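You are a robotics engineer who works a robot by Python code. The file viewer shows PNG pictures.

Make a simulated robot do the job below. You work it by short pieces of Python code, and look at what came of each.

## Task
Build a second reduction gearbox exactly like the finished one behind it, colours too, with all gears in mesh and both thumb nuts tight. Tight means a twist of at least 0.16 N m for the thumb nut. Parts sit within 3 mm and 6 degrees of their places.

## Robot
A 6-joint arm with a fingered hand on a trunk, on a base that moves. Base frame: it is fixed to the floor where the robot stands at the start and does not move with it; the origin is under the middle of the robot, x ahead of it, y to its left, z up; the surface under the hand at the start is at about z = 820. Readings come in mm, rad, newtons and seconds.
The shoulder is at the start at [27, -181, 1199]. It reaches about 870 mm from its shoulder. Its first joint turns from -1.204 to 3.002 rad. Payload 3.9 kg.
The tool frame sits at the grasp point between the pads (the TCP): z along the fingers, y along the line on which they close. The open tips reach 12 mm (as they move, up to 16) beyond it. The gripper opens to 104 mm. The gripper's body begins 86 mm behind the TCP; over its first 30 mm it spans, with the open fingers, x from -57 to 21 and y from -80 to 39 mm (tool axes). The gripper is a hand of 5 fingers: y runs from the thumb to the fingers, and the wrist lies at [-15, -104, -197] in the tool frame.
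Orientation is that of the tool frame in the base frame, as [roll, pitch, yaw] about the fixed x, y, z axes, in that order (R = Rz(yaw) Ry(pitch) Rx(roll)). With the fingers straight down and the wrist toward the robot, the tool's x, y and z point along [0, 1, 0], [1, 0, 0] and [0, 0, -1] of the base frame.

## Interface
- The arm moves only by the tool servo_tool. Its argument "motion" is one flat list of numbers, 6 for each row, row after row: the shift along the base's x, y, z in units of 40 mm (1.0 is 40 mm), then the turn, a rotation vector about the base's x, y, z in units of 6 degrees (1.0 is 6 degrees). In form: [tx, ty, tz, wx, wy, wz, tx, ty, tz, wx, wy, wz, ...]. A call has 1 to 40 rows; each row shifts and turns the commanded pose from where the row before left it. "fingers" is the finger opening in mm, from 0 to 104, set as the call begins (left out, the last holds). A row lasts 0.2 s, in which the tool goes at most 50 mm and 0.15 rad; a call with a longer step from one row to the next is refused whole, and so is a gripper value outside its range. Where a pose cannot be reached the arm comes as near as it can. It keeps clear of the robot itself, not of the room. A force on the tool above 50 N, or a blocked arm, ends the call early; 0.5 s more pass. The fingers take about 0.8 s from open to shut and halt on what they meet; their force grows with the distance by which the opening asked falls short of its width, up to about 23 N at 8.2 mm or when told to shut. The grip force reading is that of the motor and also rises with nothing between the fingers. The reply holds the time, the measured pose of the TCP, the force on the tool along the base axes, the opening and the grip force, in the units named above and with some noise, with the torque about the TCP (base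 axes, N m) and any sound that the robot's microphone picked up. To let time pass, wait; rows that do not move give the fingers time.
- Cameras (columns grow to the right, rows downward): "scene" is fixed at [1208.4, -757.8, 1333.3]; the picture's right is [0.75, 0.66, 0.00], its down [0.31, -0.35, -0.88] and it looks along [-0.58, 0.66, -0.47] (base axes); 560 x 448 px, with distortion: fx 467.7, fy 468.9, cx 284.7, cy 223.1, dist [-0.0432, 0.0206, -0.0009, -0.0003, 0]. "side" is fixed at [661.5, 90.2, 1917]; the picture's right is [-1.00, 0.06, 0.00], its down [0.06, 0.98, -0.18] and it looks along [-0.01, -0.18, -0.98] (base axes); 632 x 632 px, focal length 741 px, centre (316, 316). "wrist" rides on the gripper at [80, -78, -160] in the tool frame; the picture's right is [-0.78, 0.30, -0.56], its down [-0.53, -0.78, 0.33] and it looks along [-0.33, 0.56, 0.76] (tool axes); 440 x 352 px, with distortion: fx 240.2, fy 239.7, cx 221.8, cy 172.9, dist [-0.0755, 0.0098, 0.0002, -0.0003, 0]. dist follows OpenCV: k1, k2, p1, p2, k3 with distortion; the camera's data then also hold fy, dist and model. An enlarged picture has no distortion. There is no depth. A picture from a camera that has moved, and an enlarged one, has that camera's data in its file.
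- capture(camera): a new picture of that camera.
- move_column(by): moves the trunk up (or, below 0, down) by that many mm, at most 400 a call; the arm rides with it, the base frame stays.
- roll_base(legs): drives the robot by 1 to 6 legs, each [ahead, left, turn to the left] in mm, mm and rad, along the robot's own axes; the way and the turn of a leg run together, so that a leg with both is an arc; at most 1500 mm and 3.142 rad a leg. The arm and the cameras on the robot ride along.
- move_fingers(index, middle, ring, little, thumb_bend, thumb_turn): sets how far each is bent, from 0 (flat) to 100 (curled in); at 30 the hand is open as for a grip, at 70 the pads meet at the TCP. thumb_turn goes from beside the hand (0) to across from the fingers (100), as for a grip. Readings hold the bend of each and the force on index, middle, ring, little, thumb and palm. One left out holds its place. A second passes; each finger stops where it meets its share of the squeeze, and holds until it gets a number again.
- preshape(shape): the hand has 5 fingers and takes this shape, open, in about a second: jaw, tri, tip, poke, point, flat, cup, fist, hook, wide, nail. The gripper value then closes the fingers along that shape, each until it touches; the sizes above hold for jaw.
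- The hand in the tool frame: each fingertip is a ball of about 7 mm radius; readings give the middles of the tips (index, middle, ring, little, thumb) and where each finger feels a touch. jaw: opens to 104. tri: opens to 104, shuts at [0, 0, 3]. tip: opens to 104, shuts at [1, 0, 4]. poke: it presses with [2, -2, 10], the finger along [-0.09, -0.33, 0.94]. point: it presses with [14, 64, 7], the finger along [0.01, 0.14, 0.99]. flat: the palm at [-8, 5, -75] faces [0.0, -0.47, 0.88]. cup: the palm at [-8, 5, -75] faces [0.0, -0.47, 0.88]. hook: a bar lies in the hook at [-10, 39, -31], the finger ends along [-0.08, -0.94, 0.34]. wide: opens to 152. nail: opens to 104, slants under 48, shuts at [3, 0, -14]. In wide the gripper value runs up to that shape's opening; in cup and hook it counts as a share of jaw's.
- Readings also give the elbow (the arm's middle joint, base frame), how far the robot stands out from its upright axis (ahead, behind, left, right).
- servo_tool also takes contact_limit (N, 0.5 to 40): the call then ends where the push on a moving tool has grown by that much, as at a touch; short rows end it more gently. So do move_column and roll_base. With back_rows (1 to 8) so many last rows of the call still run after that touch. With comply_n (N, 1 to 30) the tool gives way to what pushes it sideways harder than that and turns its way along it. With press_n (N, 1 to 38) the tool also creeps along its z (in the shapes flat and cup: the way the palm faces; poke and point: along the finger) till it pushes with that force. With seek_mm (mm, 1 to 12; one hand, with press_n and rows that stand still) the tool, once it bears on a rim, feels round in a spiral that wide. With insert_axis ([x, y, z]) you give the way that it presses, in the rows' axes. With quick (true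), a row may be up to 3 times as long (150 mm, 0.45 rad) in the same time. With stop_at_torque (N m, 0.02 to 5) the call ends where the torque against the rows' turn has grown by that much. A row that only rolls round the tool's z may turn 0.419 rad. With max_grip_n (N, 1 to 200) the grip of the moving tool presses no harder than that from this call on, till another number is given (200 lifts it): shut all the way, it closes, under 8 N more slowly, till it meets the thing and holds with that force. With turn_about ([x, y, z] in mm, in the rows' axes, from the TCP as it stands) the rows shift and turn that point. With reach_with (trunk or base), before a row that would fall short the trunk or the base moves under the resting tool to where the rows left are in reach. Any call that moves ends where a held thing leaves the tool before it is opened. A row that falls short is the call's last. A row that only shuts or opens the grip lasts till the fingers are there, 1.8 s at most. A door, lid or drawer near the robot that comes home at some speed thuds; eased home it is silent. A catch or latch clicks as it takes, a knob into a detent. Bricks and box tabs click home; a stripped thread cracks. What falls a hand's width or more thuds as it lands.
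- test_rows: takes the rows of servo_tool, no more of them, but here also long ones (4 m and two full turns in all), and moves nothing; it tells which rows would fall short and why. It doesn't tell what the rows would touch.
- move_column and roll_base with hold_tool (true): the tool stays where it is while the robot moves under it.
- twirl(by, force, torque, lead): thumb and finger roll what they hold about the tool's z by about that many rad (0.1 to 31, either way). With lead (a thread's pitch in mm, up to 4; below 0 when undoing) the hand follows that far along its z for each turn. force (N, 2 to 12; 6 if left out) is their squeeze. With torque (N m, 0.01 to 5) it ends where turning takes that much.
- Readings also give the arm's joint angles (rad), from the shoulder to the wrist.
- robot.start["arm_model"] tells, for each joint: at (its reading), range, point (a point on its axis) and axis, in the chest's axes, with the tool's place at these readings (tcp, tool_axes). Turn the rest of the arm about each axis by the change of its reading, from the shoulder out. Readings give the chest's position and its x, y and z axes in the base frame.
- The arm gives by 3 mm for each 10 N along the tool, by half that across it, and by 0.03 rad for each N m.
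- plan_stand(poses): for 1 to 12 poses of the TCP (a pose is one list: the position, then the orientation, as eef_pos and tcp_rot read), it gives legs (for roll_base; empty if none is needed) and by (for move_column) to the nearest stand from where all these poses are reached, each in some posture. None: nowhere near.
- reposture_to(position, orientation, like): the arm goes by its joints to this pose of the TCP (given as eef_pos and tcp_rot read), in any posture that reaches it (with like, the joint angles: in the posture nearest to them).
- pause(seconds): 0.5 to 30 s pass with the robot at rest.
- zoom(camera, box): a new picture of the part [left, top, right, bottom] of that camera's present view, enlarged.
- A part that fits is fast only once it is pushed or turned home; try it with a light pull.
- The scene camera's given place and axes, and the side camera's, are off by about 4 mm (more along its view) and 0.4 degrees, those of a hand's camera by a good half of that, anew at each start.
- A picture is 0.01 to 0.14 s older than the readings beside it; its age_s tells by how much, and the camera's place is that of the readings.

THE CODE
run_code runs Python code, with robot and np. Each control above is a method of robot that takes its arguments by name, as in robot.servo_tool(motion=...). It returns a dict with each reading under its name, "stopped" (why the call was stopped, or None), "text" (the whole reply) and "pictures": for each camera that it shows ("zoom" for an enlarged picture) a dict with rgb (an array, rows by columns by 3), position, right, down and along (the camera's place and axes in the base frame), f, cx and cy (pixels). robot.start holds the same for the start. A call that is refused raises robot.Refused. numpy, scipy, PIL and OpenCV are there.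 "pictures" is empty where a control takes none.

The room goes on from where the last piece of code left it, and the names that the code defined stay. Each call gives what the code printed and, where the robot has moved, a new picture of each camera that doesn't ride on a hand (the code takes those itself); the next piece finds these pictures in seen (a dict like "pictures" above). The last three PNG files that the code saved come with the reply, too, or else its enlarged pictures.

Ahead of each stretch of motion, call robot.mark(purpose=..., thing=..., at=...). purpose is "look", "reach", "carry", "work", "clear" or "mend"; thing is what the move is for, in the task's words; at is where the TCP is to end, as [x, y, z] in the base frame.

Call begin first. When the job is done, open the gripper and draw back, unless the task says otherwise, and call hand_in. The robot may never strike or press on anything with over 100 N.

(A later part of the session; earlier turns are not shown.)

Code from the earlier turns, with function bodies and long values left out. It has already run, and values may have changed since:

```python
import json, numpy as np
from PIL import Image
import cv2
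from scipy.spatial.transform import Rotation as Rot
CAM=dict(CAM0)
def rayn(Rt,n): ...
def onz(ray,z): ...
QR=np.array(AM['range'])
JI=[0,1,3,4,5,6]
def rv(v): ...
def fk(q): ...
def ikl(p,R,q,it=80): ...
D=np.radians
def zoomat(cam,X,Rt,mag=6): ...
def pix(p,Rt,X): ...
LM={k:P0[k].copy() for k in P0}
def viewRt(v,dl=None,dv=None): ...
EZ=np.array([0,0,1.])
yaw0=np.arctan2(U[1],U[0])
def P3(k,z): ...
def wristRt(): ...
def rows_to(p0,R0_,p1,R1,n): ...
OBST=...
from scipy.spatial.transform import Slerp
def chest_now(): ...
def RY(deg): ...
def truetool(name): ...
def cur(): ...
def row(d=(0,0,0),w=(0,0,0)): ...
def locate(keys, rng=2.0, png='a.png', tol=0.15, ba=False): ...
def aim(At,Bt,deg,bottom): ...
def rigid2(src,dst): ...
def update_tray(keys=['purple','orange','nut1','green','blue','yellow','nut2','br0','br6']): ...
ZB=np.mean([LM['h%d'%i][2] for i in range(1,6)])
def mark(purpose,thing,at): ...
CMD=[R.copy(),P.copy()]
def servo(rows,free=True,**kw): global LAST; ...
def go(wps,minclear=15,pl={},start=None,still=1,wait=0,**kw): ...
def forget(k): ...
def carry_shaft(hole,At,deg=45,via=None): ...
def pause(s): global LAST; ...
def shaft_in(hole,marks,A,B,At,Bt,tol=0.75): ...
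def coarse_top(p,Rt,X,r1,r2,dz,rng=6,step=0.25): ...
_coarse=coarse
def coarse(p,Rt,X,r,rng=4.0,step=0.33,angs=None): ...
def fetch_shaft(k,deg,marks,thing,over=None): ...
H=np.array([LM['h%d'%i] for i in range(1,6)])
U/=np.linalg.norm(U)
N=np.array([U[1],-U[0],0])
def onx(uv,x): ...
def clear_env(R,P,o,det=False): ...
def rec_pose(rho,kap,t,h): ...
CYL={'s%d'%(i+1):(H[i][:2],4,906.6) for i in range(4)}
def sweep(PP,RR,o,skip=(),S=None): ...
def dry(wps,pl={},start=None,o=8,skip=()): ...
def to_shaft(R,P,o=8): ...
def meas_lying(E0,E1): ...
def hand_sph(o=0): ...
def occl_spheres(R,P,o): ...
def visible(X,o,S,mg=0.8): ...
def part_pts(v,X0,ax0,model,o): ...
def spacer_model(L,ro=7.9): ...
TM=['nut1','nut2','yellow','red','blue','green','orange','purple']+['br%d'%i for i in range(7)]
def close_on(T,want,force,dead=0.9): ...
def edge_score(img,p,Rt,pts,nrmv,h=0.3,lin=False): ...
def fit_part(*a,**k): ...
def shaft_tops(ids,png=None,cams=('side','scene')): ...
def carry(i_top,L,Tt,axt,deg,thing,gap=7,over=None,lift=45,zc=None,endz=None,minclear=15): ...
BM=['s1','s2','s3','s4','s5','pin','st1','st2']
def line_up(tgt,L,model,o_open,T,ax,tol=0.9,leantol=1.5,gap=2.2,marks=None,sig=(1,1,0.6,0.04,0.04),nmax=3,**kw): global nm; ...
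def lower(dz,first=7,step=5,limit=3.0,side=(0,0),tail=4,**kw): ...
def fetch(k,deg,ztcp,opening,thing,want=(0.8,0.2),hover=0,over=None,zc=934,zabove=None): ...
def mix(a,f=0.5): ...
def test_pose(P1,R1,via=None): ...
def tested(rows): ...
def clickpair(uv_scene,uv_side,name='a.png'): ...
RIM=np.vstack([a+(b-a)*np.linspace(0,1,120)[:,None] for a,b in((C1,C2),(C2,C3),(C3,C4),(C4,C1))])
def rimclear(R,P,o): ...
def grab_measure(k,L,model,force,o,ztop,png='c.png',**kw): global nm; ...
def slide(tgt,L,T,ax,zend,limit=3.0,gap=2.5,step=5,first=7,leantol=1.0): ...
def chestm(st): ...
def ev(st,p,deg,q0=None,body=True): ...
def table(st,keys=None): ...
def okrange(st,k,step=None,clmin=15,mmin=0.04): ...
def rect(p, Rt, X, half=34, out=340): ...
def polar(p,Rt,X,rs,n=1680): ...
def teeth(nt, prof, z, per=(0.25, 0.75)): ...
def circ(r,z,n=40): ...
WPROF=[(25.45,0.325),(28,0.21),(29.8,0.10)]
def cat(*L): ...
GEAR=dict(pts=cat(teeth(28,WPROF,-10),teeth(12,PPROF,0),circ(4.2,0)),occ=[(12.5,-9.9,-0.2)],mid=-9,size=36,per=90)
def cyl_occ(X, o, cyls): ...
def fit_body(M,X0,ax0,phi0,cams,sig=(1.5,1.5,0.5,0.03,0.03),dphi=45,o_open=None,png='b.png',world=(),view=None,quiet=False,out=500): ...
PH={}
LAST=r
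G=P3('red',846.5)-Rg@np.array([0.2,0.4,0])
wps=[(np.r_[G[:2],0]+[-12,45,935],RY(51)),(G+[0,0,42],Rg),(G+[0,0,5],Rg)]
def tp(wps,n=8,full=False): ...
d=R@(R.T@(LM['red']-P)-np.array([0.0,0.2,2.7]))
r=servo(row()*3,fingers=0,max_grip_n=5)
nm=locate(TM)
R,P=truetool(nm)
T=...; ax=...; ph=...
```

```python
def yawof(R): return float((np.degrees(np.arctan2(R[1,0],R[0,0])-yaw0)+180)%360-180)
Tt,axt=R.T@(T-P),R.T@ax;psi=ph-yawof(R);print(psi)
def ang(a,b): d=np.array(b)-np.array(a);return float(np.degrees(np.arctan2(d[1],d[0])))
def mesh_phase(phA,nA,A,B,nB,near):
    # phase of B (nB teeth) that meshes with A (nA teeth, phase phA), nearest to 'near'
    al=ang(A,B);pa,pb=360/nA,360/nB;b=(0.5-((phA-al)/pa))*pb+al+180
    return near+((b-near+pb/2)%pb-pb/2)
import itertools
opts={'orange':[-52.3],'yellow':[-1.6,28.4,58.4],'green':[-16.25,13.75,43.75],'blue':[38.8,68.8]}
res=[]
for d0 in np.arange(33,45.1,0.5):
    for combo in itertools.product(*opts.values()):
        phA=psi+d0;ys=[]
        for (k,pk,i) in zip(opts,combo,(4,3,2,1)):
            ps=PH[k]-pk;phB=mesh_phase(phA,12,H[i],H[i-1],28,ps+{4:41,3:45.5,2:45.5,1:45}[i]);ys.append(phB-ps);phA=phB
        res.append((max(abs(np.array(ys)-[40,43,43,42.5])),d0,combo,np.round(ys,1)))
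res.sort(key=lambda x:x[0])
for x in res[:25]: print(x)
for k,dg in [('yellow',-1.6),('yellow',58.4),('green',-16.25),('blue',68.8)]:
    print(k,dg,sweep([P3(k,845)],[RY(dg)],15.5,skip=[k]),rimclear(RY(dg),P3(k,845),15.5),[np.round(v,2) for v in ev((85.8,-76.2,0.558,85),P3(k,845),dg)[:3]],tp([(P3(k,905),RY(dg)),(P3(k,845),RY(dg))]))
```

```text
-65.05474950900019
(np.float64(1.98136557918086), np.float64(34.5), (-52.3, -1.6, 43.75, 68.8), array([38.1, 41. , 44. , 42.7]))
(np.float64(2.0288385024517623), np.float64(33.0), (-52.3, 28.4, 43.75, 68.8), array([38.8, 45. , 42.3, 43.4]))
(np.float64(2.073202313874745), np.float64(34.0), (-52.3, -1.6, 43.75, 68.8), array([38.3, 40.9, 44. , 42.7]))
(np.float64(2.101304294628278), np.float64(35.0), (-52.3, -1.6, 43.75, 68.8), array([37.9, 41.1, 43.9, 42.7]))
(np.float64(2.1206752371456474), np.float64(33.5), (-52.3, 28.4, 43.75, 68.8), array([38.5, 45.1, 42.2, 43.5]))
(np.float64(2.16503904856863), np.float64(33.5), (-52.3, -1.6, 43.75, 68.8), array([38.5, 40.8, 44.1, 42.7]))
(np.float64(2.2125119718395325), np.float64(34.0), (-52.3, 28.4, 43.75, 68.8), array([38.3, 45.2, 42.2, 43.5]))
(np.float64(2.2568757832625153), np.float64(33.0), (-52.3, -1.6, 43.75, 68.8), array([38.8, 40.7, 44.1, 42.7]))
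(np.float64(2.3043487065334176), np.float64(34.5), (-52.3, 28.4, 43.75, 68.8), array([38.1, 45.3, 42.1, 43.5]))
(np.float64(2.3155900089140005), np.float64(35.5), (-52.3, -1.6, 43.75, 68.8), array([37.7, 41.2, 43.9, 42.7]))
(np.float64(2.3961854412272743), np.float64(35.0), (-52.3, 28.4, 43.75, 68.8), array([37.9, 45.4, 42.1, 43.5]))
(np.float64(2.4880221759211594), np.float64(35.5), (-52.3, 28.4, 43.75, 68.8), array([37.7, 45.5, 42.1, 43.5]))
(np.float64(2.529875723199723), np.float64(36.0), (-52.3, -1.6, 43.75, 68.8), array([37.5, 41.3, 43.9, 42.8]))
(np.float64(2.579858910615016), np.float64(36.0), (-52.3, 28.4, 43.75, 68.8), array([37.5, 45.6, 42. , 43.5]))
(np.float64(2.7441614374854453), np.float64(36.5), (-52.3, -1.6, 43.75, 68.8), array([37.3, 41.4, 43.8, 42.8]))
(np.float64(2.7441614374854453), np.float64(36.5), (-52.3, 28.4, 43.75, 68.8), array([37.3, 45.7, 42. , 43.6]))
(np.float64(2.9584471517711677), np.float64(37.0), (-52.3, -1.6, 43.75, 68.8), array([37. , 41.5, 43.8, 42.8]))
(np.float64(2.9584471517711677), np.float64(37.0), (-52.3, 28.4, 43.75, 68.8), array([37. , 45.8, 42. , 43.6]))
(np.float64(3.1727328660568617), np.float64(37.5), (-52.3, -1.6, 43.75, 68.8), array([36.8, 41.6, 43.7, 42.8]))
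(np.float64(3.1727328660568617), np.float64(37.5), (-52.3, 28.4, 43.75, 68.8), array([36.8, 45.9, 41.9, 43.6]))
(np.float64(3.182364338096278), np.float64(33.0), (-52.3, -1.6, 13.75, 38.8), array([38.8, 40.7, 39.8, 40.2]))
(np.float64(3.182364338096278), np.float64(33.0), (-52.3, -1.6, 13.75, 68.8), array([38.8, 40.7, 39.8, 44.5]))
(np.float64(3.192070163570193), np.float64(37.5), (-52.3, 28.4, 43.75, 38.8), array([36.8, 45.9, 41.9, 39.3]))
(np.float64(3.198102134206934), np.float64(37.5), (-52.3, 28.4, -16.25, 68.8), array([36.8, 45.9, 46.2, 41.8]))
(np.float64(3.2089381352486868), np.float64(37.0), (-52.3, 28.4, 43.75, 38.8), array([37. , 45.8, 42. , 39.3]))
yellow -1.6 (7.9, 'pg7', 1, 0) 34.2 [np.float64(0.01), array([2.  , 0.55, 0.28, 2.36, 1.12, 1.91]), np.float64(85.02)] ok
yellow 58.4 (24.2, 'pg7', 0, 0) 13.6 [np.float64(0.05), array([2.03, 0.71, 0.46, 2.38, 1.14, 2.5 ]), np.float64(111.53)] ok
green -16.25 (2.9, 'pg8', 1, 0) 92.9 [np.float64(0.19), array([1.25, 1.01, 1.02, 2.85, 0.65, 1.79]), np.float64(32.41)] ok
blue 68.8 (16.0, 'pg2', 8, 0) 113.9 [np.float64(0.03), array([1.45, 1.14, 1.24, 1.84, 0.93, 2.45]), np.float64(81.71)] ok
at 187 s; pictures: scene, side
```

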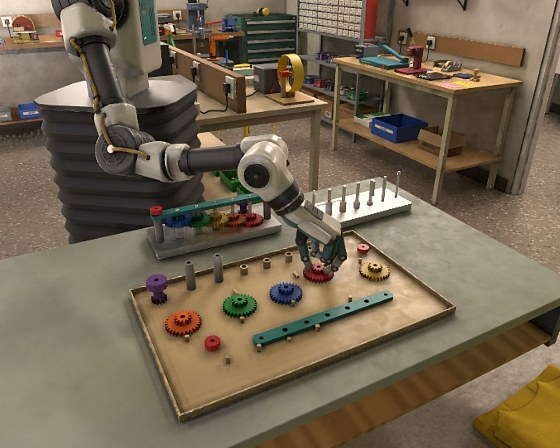

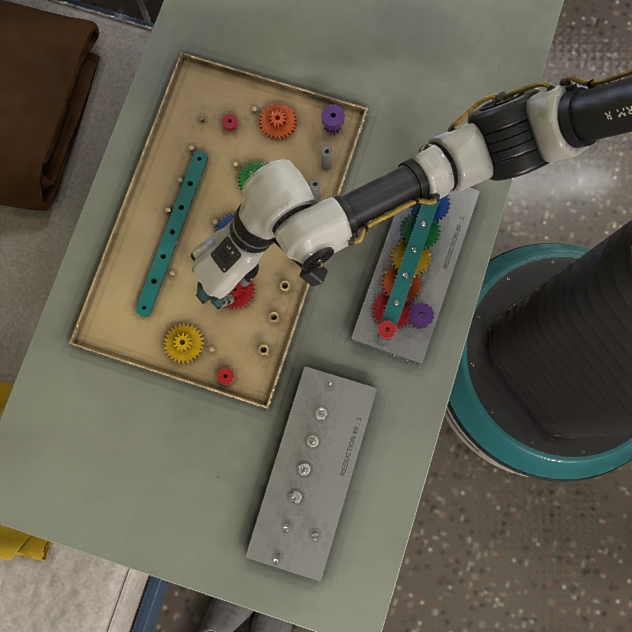

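```python
def carry2(top,L,Tt,axt,deg,thing,over,lift=50,gap=5,endz=None,o=11.5,rise=18,side=18,minclear=15):
    Ph,Rh=aim(Tt-L*axt,Tt,deg,np.array(top)+[0,0,gap]);R,P=CMD
    wps=[(P+[0,0,lift],R)]+over+[(Ph+[0,0,rise]+side*N,Rh),(Ph,Rh)]
    dry(wps,dict(blend=20,vmax=42),o=o,skip=[])
    mark('carry',thing,np.r_[Ph[:2],endz or Ph[2]])
    r=go(wps,pl=dict(blend=20,vmax=42),still=2,minclear=minclear);print(r['fingertips'],r['touch']);return r
def shafts_occ(skip=()): return [(c[0],c[1],r_+0.5,ZB,z_) for k,(c,r_,z_) in CYL.items() if k in('s1','s2','s3','s4','s5','st1','st2','pin') and k not in skip]
r=carry2(LM['s5'],18,Tt,axt,35,'red gear',over=[(P3('h3',948)+85*N,RY(44))],lift=55,endz=ZB+20.7)
nm=locate(BM);R,P=truetool(nm)
T,ax,ph=fit_body(GEAR,P+R@Tt,R@axt,psi+yawof(R),('wrist','scene'),sig=(1.2,1.2,0.7,0.04,0.04),dphi=4,o_open=11.5,png='c.png',out=600)
print(LM['s5']-(T-18*ax),R.T@(T-P),R.T@ax,ph-yawof(R))
```

```text
14 (0.11, 39, 0.1) hand (16.0, 'pg9', 1, 0) every row is in reach
t 189.8 stop stopped in row 11: the held thing left the tool; the commanded pose is now the measured one pos [753.0, 111.8, 948.6] F [0.3, -0.5, -0.3] T [0.04, 0.0, 0.0] gap 2.0 grip 0.1 ff [0.0, 0.0, 0.1, 0.0, 0.0, 0.1]
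    ["joints allow a turn about the tool's z of: [1.047, -1.222]", 'stopped in row 11: the held thing left the tool; the commanded pose is now the measured one']
   rows 16 margin 0.11 clear 39 off [ 42.5  -85.32  16.54] [ -1.2   -1.05 125.13]
Traceback (most recent call last):
  File "code117", line 8, in <module>
    r=carry2(LM['s5'],18,Tt,axt,35,'red gear',over=[(P3('h3',948)+85*N,RY(44))],lift=55,endz=ZB+20.7)
  File "code117", line 6, in carry2
    r=go(wps,pl=dict(blend=20,vmax=42),still=2,minclear=minclear);print(r['fingertips'],r['touch']);return r
                                                                                        ~^^^^^^^^^
KeyError: 'touch'
at 190 s; pictures: scene, side
```

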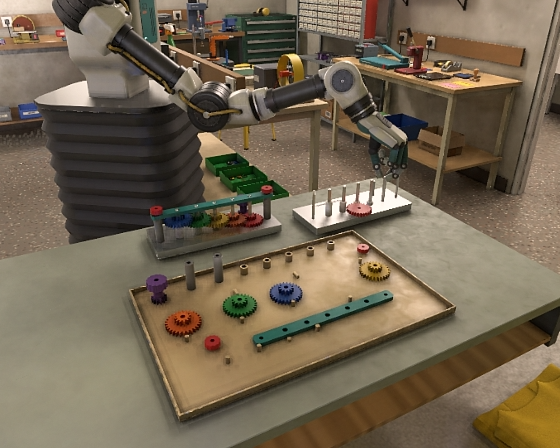

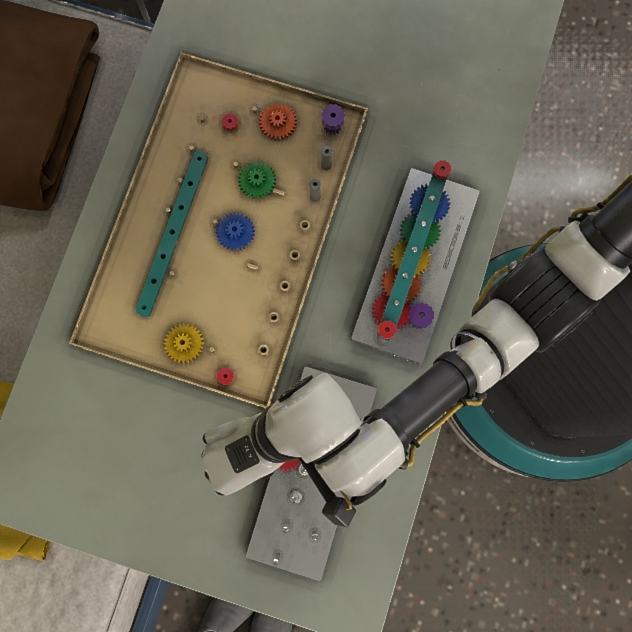

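```python
X=P3('h3',850)+38*N-15*U
p=zoomat('scene',X,CAM['scene'],mag=5);a=cv2.resize(p['rgb'],None,fx=1.5,fy=1.5,interpolation=cv2.INTER_CUBIC);Image.fromarray(a).save('a.png')
p=robot.capture(camera='wrist')['pictures']['wrist'];Image.fromarray(cv2.resize(p['rgb'],None,fx=2,fy=2,interpolation=cv2.INTER_CUBIC)).save('b.png')
Wn,_=wristRt();p=zoomat('wrist',X,Wn,mag=4);Image.fromarray(cv2.resize(p['rgb'],None,fx=2,fy=2,interpolation=cv2.INTER_CUBIC)).save('c.png')
print(LAST['text'])
```

```text
clock: 189.8
eef_pos: [753.0, 111.8, 948.6]
tcp_rot: [-3.138, 0.001, 1.948]
ft_force: [0.3, -0.5, -0.3]
ft_torque: [0.04, 0.0, 0.0]
finger_gap: 2.0
grasp_force: 0.1
shape: tri
bend: [69.0, 69.0, 95.0, 96.0, 68.0, 100.0]
finger forces: [0.0, 0.0, 0.1, 0.0, 0.0, 0.1]
fingertips: [[8.6, 6.5, 3.8], [-9.9, 8.0, 4.9], [-24.6, -7.1, -55.0], [-36.3, -7.8, -61.7], [0.9, -10.1, 2.9]]
joint angles: [0.785, -0.112, 0.0, 1.126, -0.234, -1.272, 0.23]
elbow: [382.7, -58.9, 1070.6]
joints allow a turn about the tool's z of: [1.047, -1.222]
trunk travel left (down, up): [-389.0, 68.0]
robot x, y, heading: [85.8, -76.3, 0.558]
stands out: [714.0, 319.0, 293.0, 288.0]
chest position: [65.7, -93.8, 1285.7]
chest axes: [[0.8473, 0.5309, -0.0151], [-0.5309, 0.8474, 0.0032], [0.0145, 0.0053, 0.9999]]
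stopped in row 11: the held thing left the tool; the commanded pose is now the measured one
at 190 s; pictures: a.png, b.png, c.png
```

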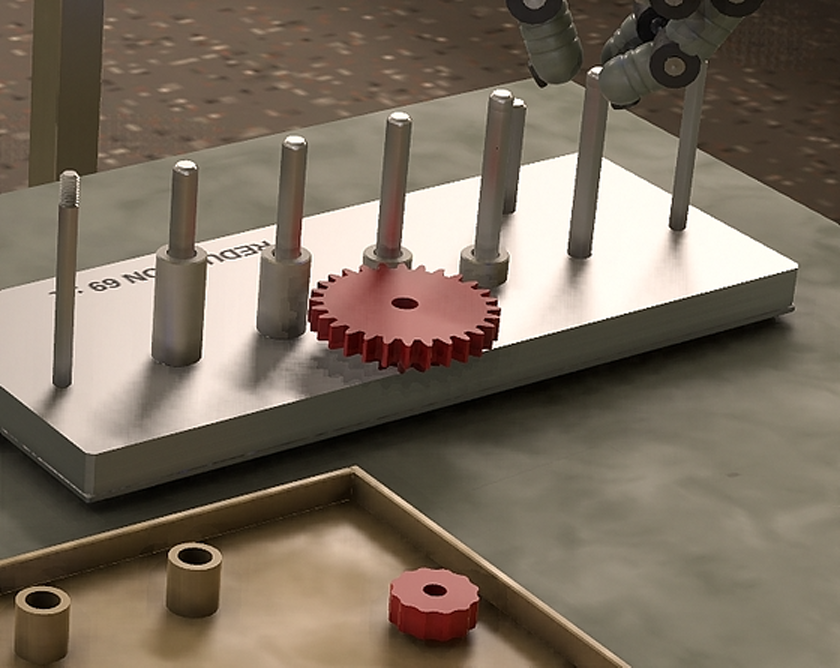

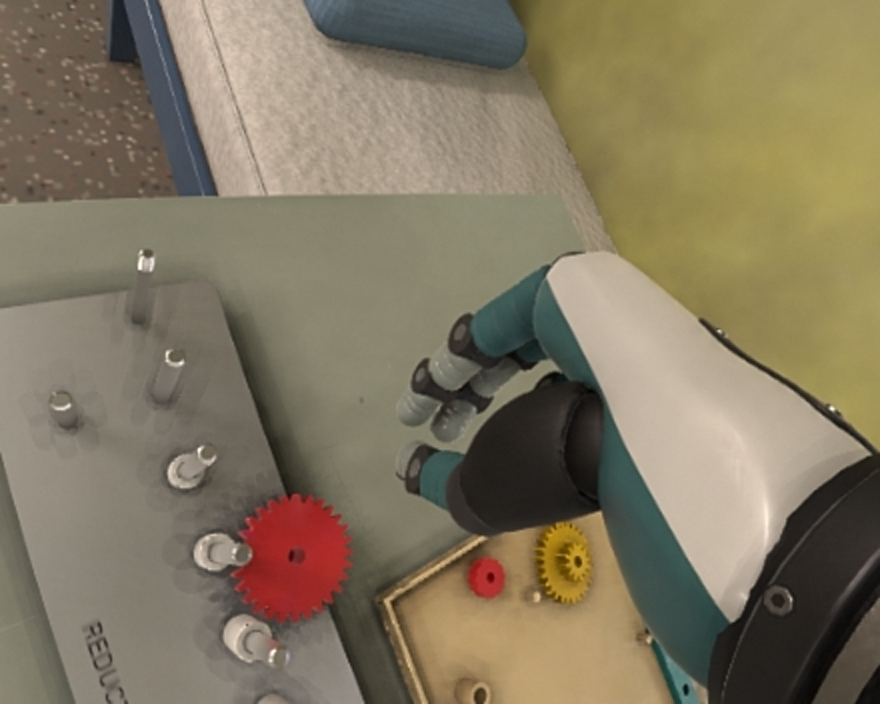

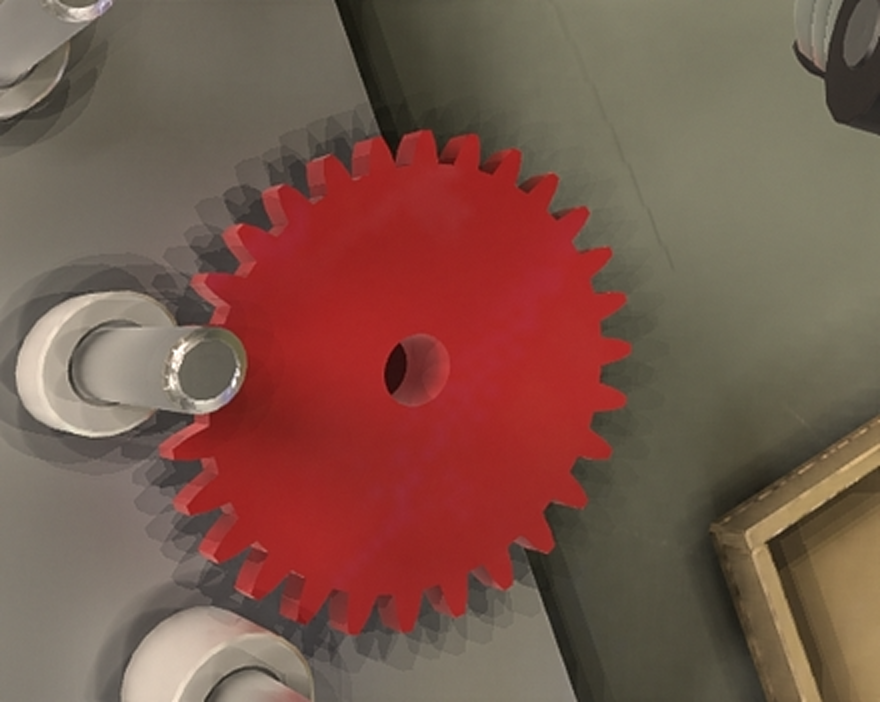

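```python
GEARU=dict(pts=cat(teeth(28,WPROF,0),circ(4.2,0)),occ=[],mid=-3,size=36,per=360/28)
nm=locate(BM,png='a.png')
Rt=viewRt(nm);X0=P3('h3',ZB+18)+38*N-15*U
p=zoomat('wrist',X0,Rt,mag=4);Xc=_coarse(p,Rt,X0,4.2,rng=8);print(Xc)
Tr,axr,phr=fit_body(GEARU,Xc,EZ,0,('wrist','scene'),sig=(1,1,0.7,0.02,0.02),dphi=7,o_open=1,world=shafts_occ(),png='c.png',out=600)
print('rel h3: N,U',(Tr-H[2])@N,(Tr-H[2])@U,'dist to shafts',[round(float(np.linalg.norm((Tr-h)[:2])),1) for h in H])
print(Tr@N,Tr@U,'rim',RIM[:, :3]@N if False else '',(RIM@U).max(),(RIM@N).min(),(RIM@N).max())
p=robot.capture(camera='side')['pictures']['side']
for uv in [(247,556),(303,367),(321,580),(376,387)]:
    n=np.array([(uv[0]-p['cx'])/p['f'],(uv[1]-p['cy'])/p['f']]);X=onz(rayn(CAM['side'],n),ZB);print('plate corner',X@N,X@U)
print('row N',H[2]@N,'U',H@U)
```

```text
view w74 ['s2', 's3', 's4', 's5'] d [ 0.37 -0.11 -0.36  0.14  0.03 -0.36] res mm 0.13
[705.38  93.87 858.7 ]
    top [705.53  93.95 858.56] lean [-0.05 -0.  ] phase -4.12 sd [0.01 0.01 0.01] [0.04 0.03 0.02] scores [(np.float64(15.89), -4.0), (np.float64(15.89), -4.3), (np.float64(15.85), 8.6), (np.float64(15.51), -3.9), (np.float64(15.46), -4.1)]
rel h3: N,U 32.31870973888083 -17.50233324993454 dist to shafts [71.0, 39.6, 36.8, 66.3, 103.4]
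626.277114256959 338.20564910745713 rim  286.9372802351663 664.5778954310887 977.8356592552234
plate corner 635.1251173227363 493.15555237487814
plate corner 638.841484590131 217.76017466812613
plate corner 527.1640435920004 493.38648886027534
plate corner 529.1144178884206 214.51847836733342
row N 593.958404518078 U [274.96 315.4  355.71 396.04 436.43]
at 190 s; pictures: a.png, c.png
```

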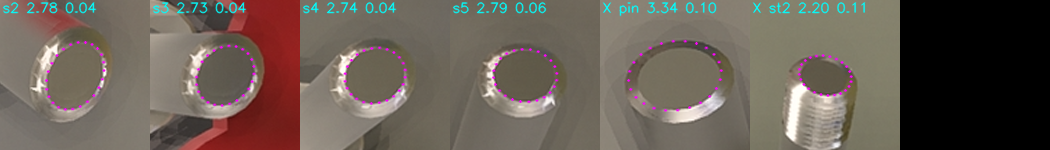

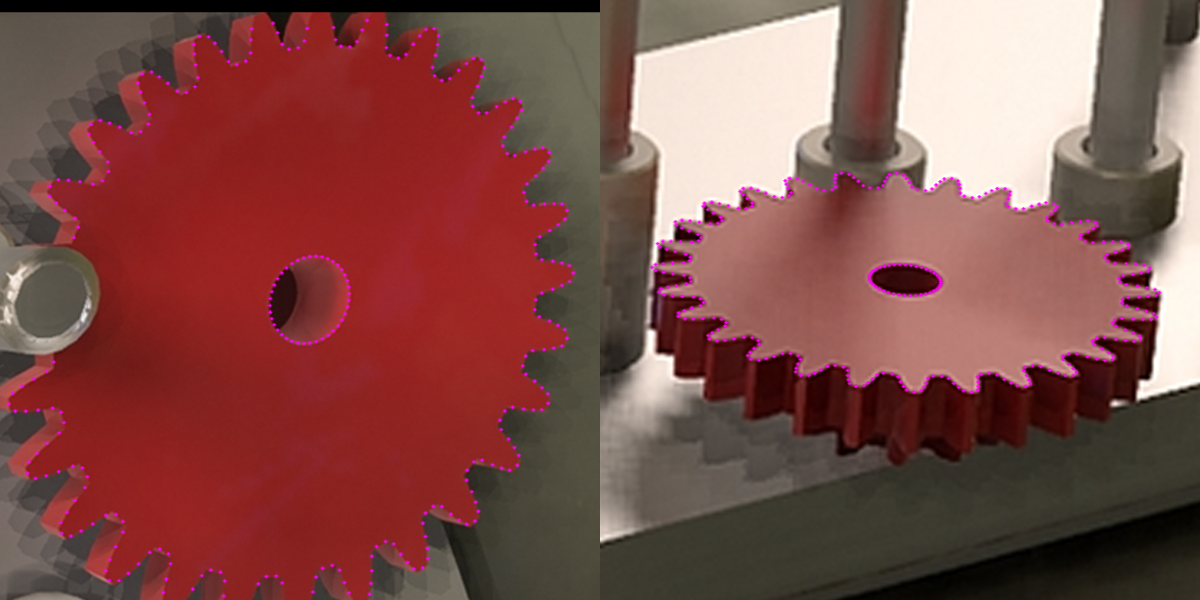

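```python
print(robot.start['arm_model'])
c,Rc=chest_now();q=np.array(LAST['joint angles']);p_,R_,pts,axs=fk(q);W=pts@Rc.T+c;print(W,axs@Rc.T)
R,P=cur();print((W-P)@R)
a=robot.zoom(camera='scene',box=[170,40,430,248])['pictures']['zoom'];b=robot.zoom(camera='side',box=[170,270,520,620])['pictures']['zoom']
ims=[]
for p,cam in((a,'scene'),(b,'side')):
    im=cv2.resize(p['rgb'],None,fx=1.3,fy=1.3);Rt=CAM[cam]
    for s in list(np.c_[P+hand_sph(1)[:,:3]@R.T,hand_sph(1)[:,3]])+[np.r_[P+R@[80,-78,-160],28],np.r_[P+R@[-15,-104,-197],60]]+[np.r_[w,10] for w in W]:
        u=pix(p,Rt,s[:3])[0]*1.3;cv2.circle(im,(int(u[0]),int(u[1])),int(s[3]*p['f']*1.3/((s[:3]-Rt[1])@Rt[0][2])),(0,255,255),1,cv2.LINE_AA)
    Image.fromarray(im).save('a.png' if cam=='scene' else 'b.png')
```

```text
{'at': [0.70791, 0.85957, 0.0, 2.2979, -2.14466, 2.02074, -2.55115], 'range': [[-1.15192, 2.96706], [-0.40143, 2.56563], [0.0, 0.0], [0.03491, 2.51327], [-2.86234, 2.86234], [-2.00713, 2.00713], [-3.00197, 3.00197]], 'point': [[38.8, -107.8, 1.4], [38.8, -177.5, 1.6], [81.0, -252.9, -47.4], [202.0, -428.7, -142.2], [254.2, -396.5, -61.3], [286.8, -241.1, 83.8], [322.6, -241.3, 42.1]], 'axis': [[-0.0002, -1.0, 0.0031], [-0.7591, -0.0019, -0.651], [0.0, 0.0, 0.0], [-0.4933, -0.6508, 0.5771], [0.2847, 0.5061, 0.8141], [-0.4224, 0.8286, -0.3674], [0.651, -0.0046, -0.759]], 'slides': [False, False, False, False, False, False, False], 'tcp': [403.5, -227.2, -106.5], 'tool_axes': [[0.0002, 1.0, -0.0059], [0.998, 0.0001, 0.0632], [0.0632, -0.0059, -0.998]]}
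[[ 155.83 -164.54 1286.17]
 [ 192.83 -223.61 1286.15]
 [ 385.51  -59.28 1071.  ]
 [ 467.18    0.95 1074.08]
 [ 659.57   61.07 1149.17]
 [ 690.3    72.98 1105.19]] [[ 0.53 -0.85 -0.  ]
 [-0.61 -0.38 -0.7 ]
 [ 0.59 -0.8  -0.08]
 [ 0.78  0.54  0.32]
 [ 0.53 -0.84  0.14]
 [ 0.56  0.22 -0.8 ]]
[[ -37.44 -658.44 -334.59]
 [-105.98 -645.78 -334.54]
 [ -23.88 -405.25 -120.48]
 [   2.04 -307.15 -124.  ]
 [ -13.   -106.46 -199.9 ]
 [ -13.18  -73.32 -156.05]]
at 190 s; pictures: a.png, b.png
```

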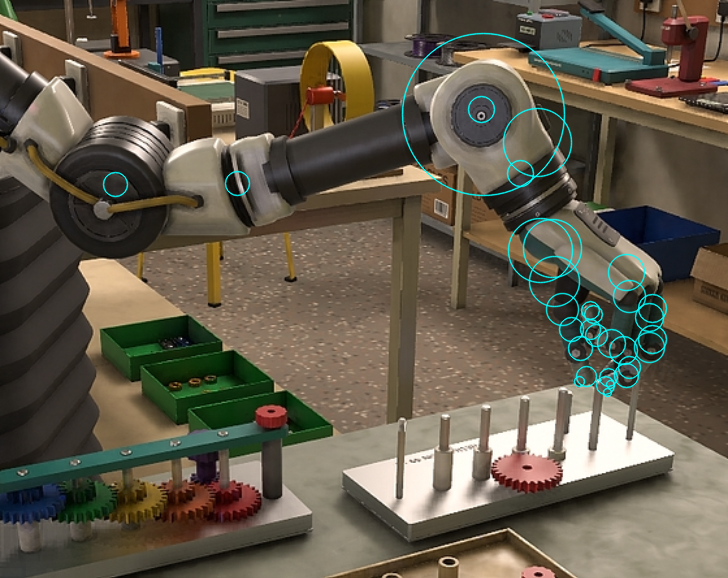

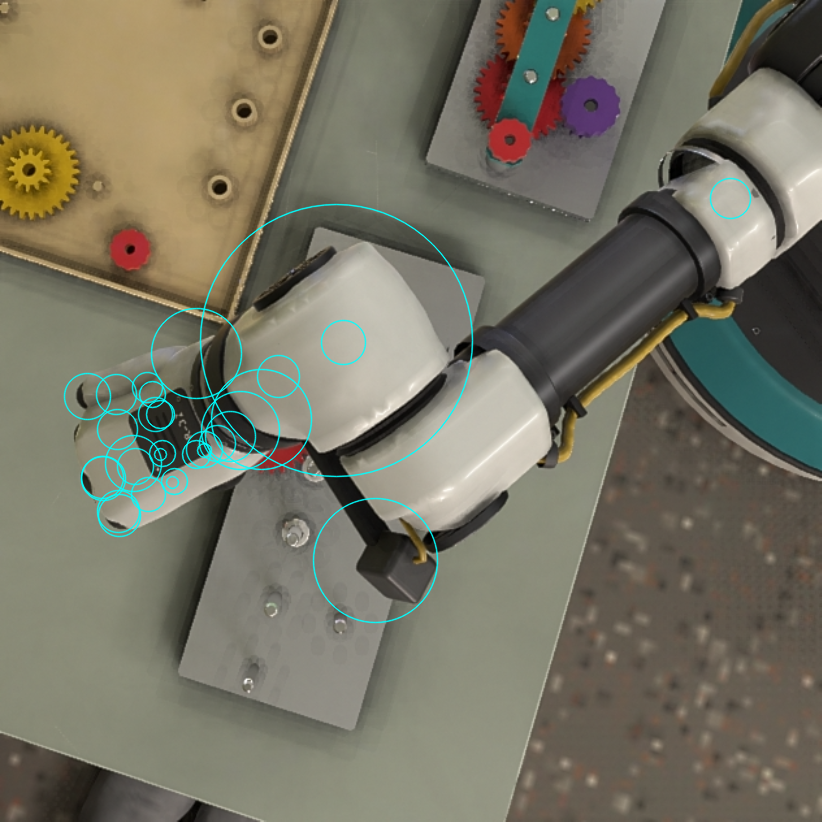

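```python
def RT(deg,th,pitch=0): 
    # th>0: index side (+x) goes down, top of the hand leans toward +x
    return RY(deg)@rv([D(pitch),0,0])@rv([0,-D(th),0])
print(RT(0,30)@[1,0,0],RT(0,30)@[0,0,-1],RY(0)@[1,0,0])
def tip_sph(o):
    S=[(0,-9-o,3,8.2),(0,-13.5-o,7.5,4),(0,-16-.75*o,-20,10),(0,-34-.35*o,-50,13),
       (1,6+o,4.3,7.3),(1,8+o,10,3.5),(3,21+.8*o,-6,9.5),(7,36+.4*o,-31,11.5),
       (-12,24,-31,12),(-12,38,-52,12),(-10,-3,-42,9),(-29,19,-34,11),(-29,33,-58,12),(-45,11,-44,10.5),(-46,26,-62,11),(-48,20,-82,12),(-42,-40,-110,22),(0,-55,-95,25),
       (-25,-7,-58,7.5),(-36,-8,-64,7),(-41,-6,-51,8),(-27,-3,-42,9),(12,33+.2*o,-55,11),(0,-25-.55*o,-35,10),(-8,12,-88,14),(0,-42,-72,20),(-13,-45,-125,35),(-13,-73,-156,36),(83,-82,-167,23),(50,-80,-160,10)]
    return np.array(S,float)
def arm_sph(q,c,Rc):
    _,_,pts,axs=fk(q);W=pts@Rc.T+c;a5=Rc@axs[4];S=[]
    for t in np.linspace(-75,15,5): S.append(np.r_[W[4]+t*a5,48])
    for t in np.linspace(0,1,7): S.append(np.r_[W[3]*(1-t)+t*(W[4]-72*a5),40])
    for t in np.linspace(0,1,3): S.append(np.r_[W[2]*(1-t)+t*W[3],58])
    for t in np.linspace(0,1,6): S.append(np.r_[W[1]*(1-t)+t*W[2],50])
    return np.array(S)
def env_clear(S,skip=()):
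    X=S[:,:3];best=(1e9,)
    def upd(d,k):
        nonlocal best
        d=d-S[:,3]
        if d.min()<best[0]: best=(round(float(d.min()),1),k,int(d.argmin()))
    n,u=X@N,X@U
    upd(np.hypot(np.maximum(410-n,0),np.maximum(X[:,2]-820.7,0)),'table')
    upd(np.sqrt(np.maximum(abs(n-582.5)-55,0)**2+np.maximum(abs(u-355)-139,0)**2+np.maximum(X[:,2]-ZB,0)**2),'plate')
    upd(np.linalg.norm(X[:,None]-RIM[None],axis=2).min(1)-1.5,'rim')
    upd(np.linalg.norm(X[:,None]-OBST[None],axis=2).min(1),'model')
    for k,(c,r_,z_) in CYL.items():
        if k not in skip: upd(np.hypot(np.maximum(np.linalg.norm(X[:,:2]-c,axis=1)-r_,0),np.maximum(X[:,2]-z_,0)),k)
    return best
for i,zz in((1,36),(2,27),(3,18),(4,9)): CYL['spc%d'%i]=(H[i-1][:2],8,ZB+zz)
def follow(wps,start=None,q=None,n=8):
    c,Rc=chest_now();q=np.array(LAST['joint angles']) if q is None else q;R,P=CMD if start is None else start;out=[]
    for (P1,R1) in wps:
        s=Slerp([0,1],Rot.from_matrix([R,R1]))
        for t in np.linspace(0,1,n+1)[1:]:
            Pt,Rt_=P+(np.array(P1)-P)*t,s(t).as_matrix();q,e,_=ikl(Rc.T@(Pt-c),Rc.T@Rt_,q);out.append((Pt,Rt_,q.copy(),e))
        P,R=np.array(P1),R1
    return out
def posecl(P,R,q,S,skip=()):
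    c,Rc=chest_now();return env_clear(np.c_[P+S[:,:3]@R.T,S[:,3]],skip),env_clear(arm_sph(q,c,Rc),skip)
G1=Tr-[0,0,4]
for dg in (48.6,61.4,74.3,87.2,100):
    for th in (-45,-55,-62):
        R1=RT(dg,th);w=[(G1+[0,0,70]+30*N,R1),(G1,R1)];o=follow(w)[-1]
        print(dg,th,np.round(o[2],2),'e%.0f'%o[3],posecl(G1,R1,o[2],tip_sph(33)),tp(w))
```

```text
[ 0.3   0.81 -0.5 ] [0.18 0.47 0.87] [0.35 0.94 0.  ]
48.6 -45 [ 0.53  0.21  0.    1.17  0.92 -1.02  0.09] e0 ((-8.2, 'spc2', 0), (29.7, 'model', 14)) ok
48.6 -55 [ 0.55  0.26  0.    1.05  1.19 -0.99 -0.01] e0 ((-8.2, 'spc2', 0), (25.8, 'model', 14)) ok
48.6 -62 [ 0.59  0.29  0.    0.91  1.39 -0.99 -0.12] e0 ((-8.2, 'spc2', 0), (27.1, 'model', 14)) ok
61.4 -45 [ 0.71  0.24  0.    0.87  1.08 -1.16 -0.23] e0 ((0.6, 'spc2', 0), (55.5, 'model', 14)) ok
61.4 -55 [ 0.93  0.27  0.    0.38  1.33 -1.16 -0.49] e0 ((0.3, 'spc2', 0), (54.8, 'sosh4', 4)) ok
61.4 -62 [ 0.93  0.29  0.    0.33  1.45 -1.22 -0.5 ] e23 ((0.1, 'spc2', 0), (40.2, 'sosh4', 4)) row 11: the arm is stretched; short by 10.0 mm and 0.0 rad; the last pose is in reach with the 
74.3 -45 [ 1.13  0.23  0.    0.1   1.13 -1.22 -0.73] e16 ((3.5, 'plate', 0), (93.7, 'sosh4', 4)) row 15: the arm is stretched; short by 10.0 mm and 0.0 rad; the last pose is in reach with the 
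74.3 -55 [ 1.08  0.25  0.    0.14  1.26 -1.35 -0.67] e45 ((3.9, 'plate', 0), (75.1, 'sosh4', 4)) row 8: the arm is stretched; short by 4.0 mm and 0.122 rad; the last pose is in reach with the 
74.3 -62 [ 0.87  0.27  0.    0.52  1.38 -1.47 -0.45] e70 ((4.3, 'plate', 0), (59.7, 'sosh4', 4)) row 7: the arm is stretched; short by 4.0 mm and 0.122 rad; the last pose is in reach with the 
87.2 -45 [ 1.01  0.22  0.    0.39  1.07 -1.48 -0.69] e61 ((3.5, 'plate', 0), (106.9, 'sosh5', 4)) row 7: the arm is stretched; short by 5.0 mm and 0.122 rad; the last pose is in reach with the 
87.2 -55 [ 0.94  0.23  0.    0.49  1.2  -1.64 -0.59] e96 ((3.9, 'plate', 0), (92.1, 'sosh5', 4)) row 6: the arm is stretched; short by 2.0 mm and 0.087 rad; the last pose is in reach with the 
87.2 -62 [ 0.96  0.24  0.    0.4   1.27 -1.67 -0.58] e113 ((4.3, 'plate', 0), (80.0, 'sosh4', 4)) row 6: the arm is stretched; short by 5.0 mm and 0.157 rad; the last pose is in reach with the 
100 -45 [ 0.97  0.19  0.    0.53  1.   -1.73 -0.76] e101 ((3.5, 'plate', 0), (110.0, 'model', 14)) row 6: the arm is stretched; short by 4.0 mm and 0.157 rad; the last pose is in reach with the 
100 -55 [ 1.16  0.19  0.    0.1   1.01 -1.74 -0.89] e132 ((3.9, 'plate', 0), (109.2, 'st1', 4)) row 5: the arm is stretched; short by 2.0 mm and 0.087 rad; the last pose is in reach with the 
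100 -62 [ 0.93  0.21  0.    0.55  1.15 -1.99 -0.65] e174 ((4.3, 'plate', 0), (97.6, 'model', 14)) row 5: the arm is stretched; short by 3.0 mm and 0.122 rad; the last pose is in reach with the
at 190 s; pictures: scene, side
```

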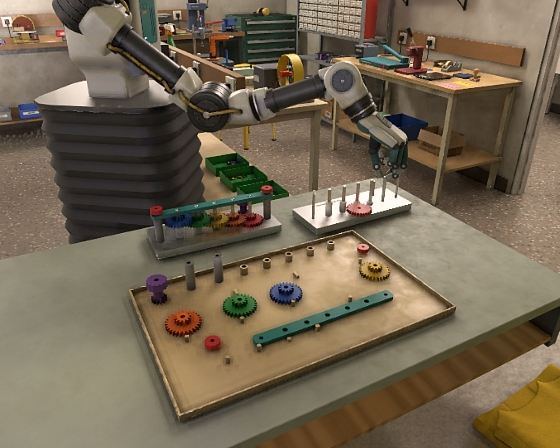

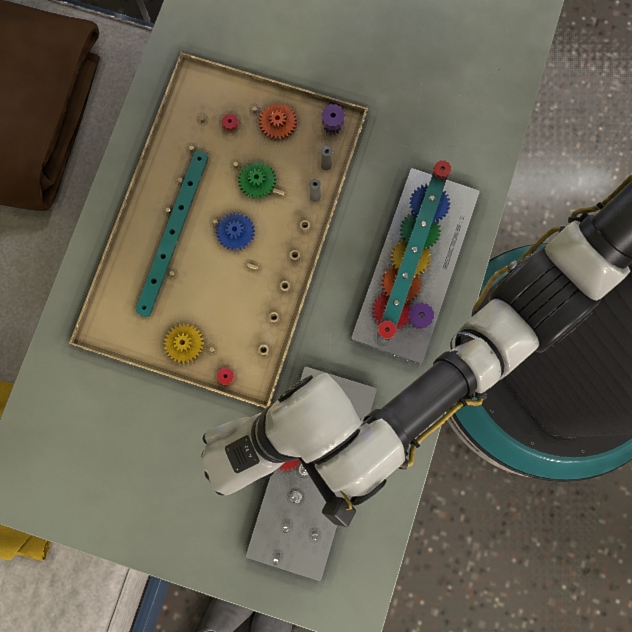

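```python
def NU(n,u,z): return np.r_[(n*N+u*U)[:2],z]
for (n_,u_) in [(700,370),(760,370),(820,370),(771,133),(470,330),(470,420)]:
  for dg in (-30,0,30,60,90):
    line=[]
    for th in (45,55,62):
        G2=NU(n_,u_,(850 if u_>200 else 854));R2=RT(dg,th);w=[(NU(n_,u_,980),RT(dg,0)),(G2+[0,0,60],R2),(G2,R2)];o=follow(w,n=5)[-1]
        m=np.minimum(o[2]-QR[:,0],QR[:,1]-o[2])[JI]
        if o[3]>1 or m.min()<0.1: line.append('%d: X e%.0f m%.2f(%d)'%(th,o[3],m.min(),m.argmin()));continue
        a,b=posecl(G2,R2,o[2],tip_sph(28));line.append('%d: %s %s m%.2f(%d) %s'%(th,a,b,m.min(),m.argmin(),tp(w)[:30]))
    print(n_,u_,dg,' | '.join(line))
```

```text
700 370 -30 45: X e222 m0.02(2) | 55: X e269 m-0.11(4) | 62: X e286 m-0.17(4)
700 370 0 45: X e491 m0.02(2) | 55: X e471 m0.02(2) | 62: X e577 m0.02(2)
700 370 30 45: X e244 m0.02(2) | 55: X e264 m0.02(2) | 62: X e333 m0.02(2)
700 370 60 45: (-5.5, 's3', 17) (50.8, 's3', 1) m0.24(1) ok | 55: X e9 m0.02(2) | 62: X e47 m0.02(2)
700 370 90 45: (11.5, 's2', 17) (46.4, 'st1', 4) m0.30(1) ok | 55: (-7.2, 's2', 26) (32.9, 's1', 3) m0.28(1) ok | 62: (-20.4, 's2', 26) (9.6, 'plate', 0) m0.31(1) ok
760 370 -30 45: X e245 m0.02(2) | 55: X e290 m-0.05(4) | 62: X e321 m-0.17(4)
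760 370 0 45: X e618 m0.04(2) | 55: X e610 m0.02(2) | 62: X e708 m0.02(2)
760 370 30 45: X e327 m0.02(2) | 55: X e481 m0.02(2) | 62: X e507 m0.02(2)
760 370 60 45: X e119 m0.02(2) | 55: X e120 m0.02(2) | 62: X e203 m0.02(2)
760 370 90 45: (-10.5, 's1', 28) (31.9, 's2', 0) m0.39(1) row 8: the arm is stretched; s | 55: (-9.1, 'spc1', 28) (-10.1, 's1', 1) m0.38(1) row 8: the arm is stretched; s | 62: (-8.6, 'plate', 28) (-43.3, 'st1', 0) m0.41(2) row 8: the arm is stretched; s
820 370 -30 45: X e270 m0.02(2) | 55: X e311 m0.02(2) | 62: X e345 m-0.11(4)
820 370 0 45: X e368 m0.02(2) | 55: X e708 m0.02(2) | 62: X e749 m0.02(2)
820 370 30 45: X e369 m0.02(2) | 55: X e542 m0.02(2) | 62: X e444 m0.02(2)
820 370 60 45: X e190 m0.02(2) | 55: X e238 m0.02(2) | 62: X e211 m0.02(2)
820 370 90 45: X e21 m0.02(2) | 55: X e28 m-0.04(3) | 62: X e20 m-0.30(3)
771 133 -30 45: X e357 m0.02(2) | 55: X e461 m0.02(2) | 62: X e519 m0.02(2)
771 133 0 45: X e18 m0.02(2) | 55: X e254 m0.02(2) | 62: X e253 m0.02(2)
771 133 30 45: (-5.2, 'st1', 28) (-11.4, 'st1', 0) m0.49(1) ok | 55: (-3.4, 'st1', 28) (-25.7, 'st1', 0) m0.46(1) ok | 62: (-5.6, 'spc1', 28) (-30.4, 'st1', 1) m0.45(1) ok
771 133 60 45: (2.0, 'model', 28) (-4.3, 'model', 0) m0.59(1) ok | 55: (7.3, 'pg9', 0) (-39.9, 'model', 0) m0.55(1) ok | 62: (7.6, 'pg9', 0) (-42.3, 'model', 1) m0.54(1) ok
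771 133 90 45: (12.0, 'pg9', 0) (13.4, 'model', 14) m0.81(1) ok | 55: (12.6, 'pg9', 0) (-4.7, 'model', 0) m0.75(1) ok | 62: (12.9, 'pg9', 0) (-37.8, 'model', 0) m0.71(1) ok
470 330 -30 45: X e103 m-0.18(4) | 55: X e146 m-0.18(4) | 62: X e155 m-0.18(4)
470 330 0 45: X e277 m-0.10(1) | 55: X e360 m-0.12(1) | 62: X e409 m-0.14(1)
470 330 30 45: X e0 m-0.13(1) | 55: X e0 m-0.11(1) | 62: X e107 m-0.11(1)
470 330 60 45: X e0 m-0.19(1) | 55: X e0 m-0.16(1) | 62: X e0 m-0.14(1)
470 330 90 45: X e0 m-0.21(1) | 55: X e0 m-0.19(1) | 62: X e0 m-0.12(1)
470 420 -30 45: X e216 m-0.17(4) | 55: X e226 m-0.17(4) | 62: X e238 m-0.17(4)
470 420 0 45: X e320 m-0.15(1) | 55: X e424 m-0.16(1) | 62: X e248 m-0.16(1)
470 420 30 45: X e137 m-0.15(1) | 55: X e409 m-0.19(1) | 62: X e447 m-0.21(1)
470 420 60 45: X e0 m-0.14(1) | 55: X e0 m-0.12(1) | 62: X e158 m-0.12(1)
470 420 90 45: X e0 m-0.16(1) | 55: X e0 m-0.13(1) | 62: X e0 m-0.09(1)
at 190 s; pictures: scene, side
```

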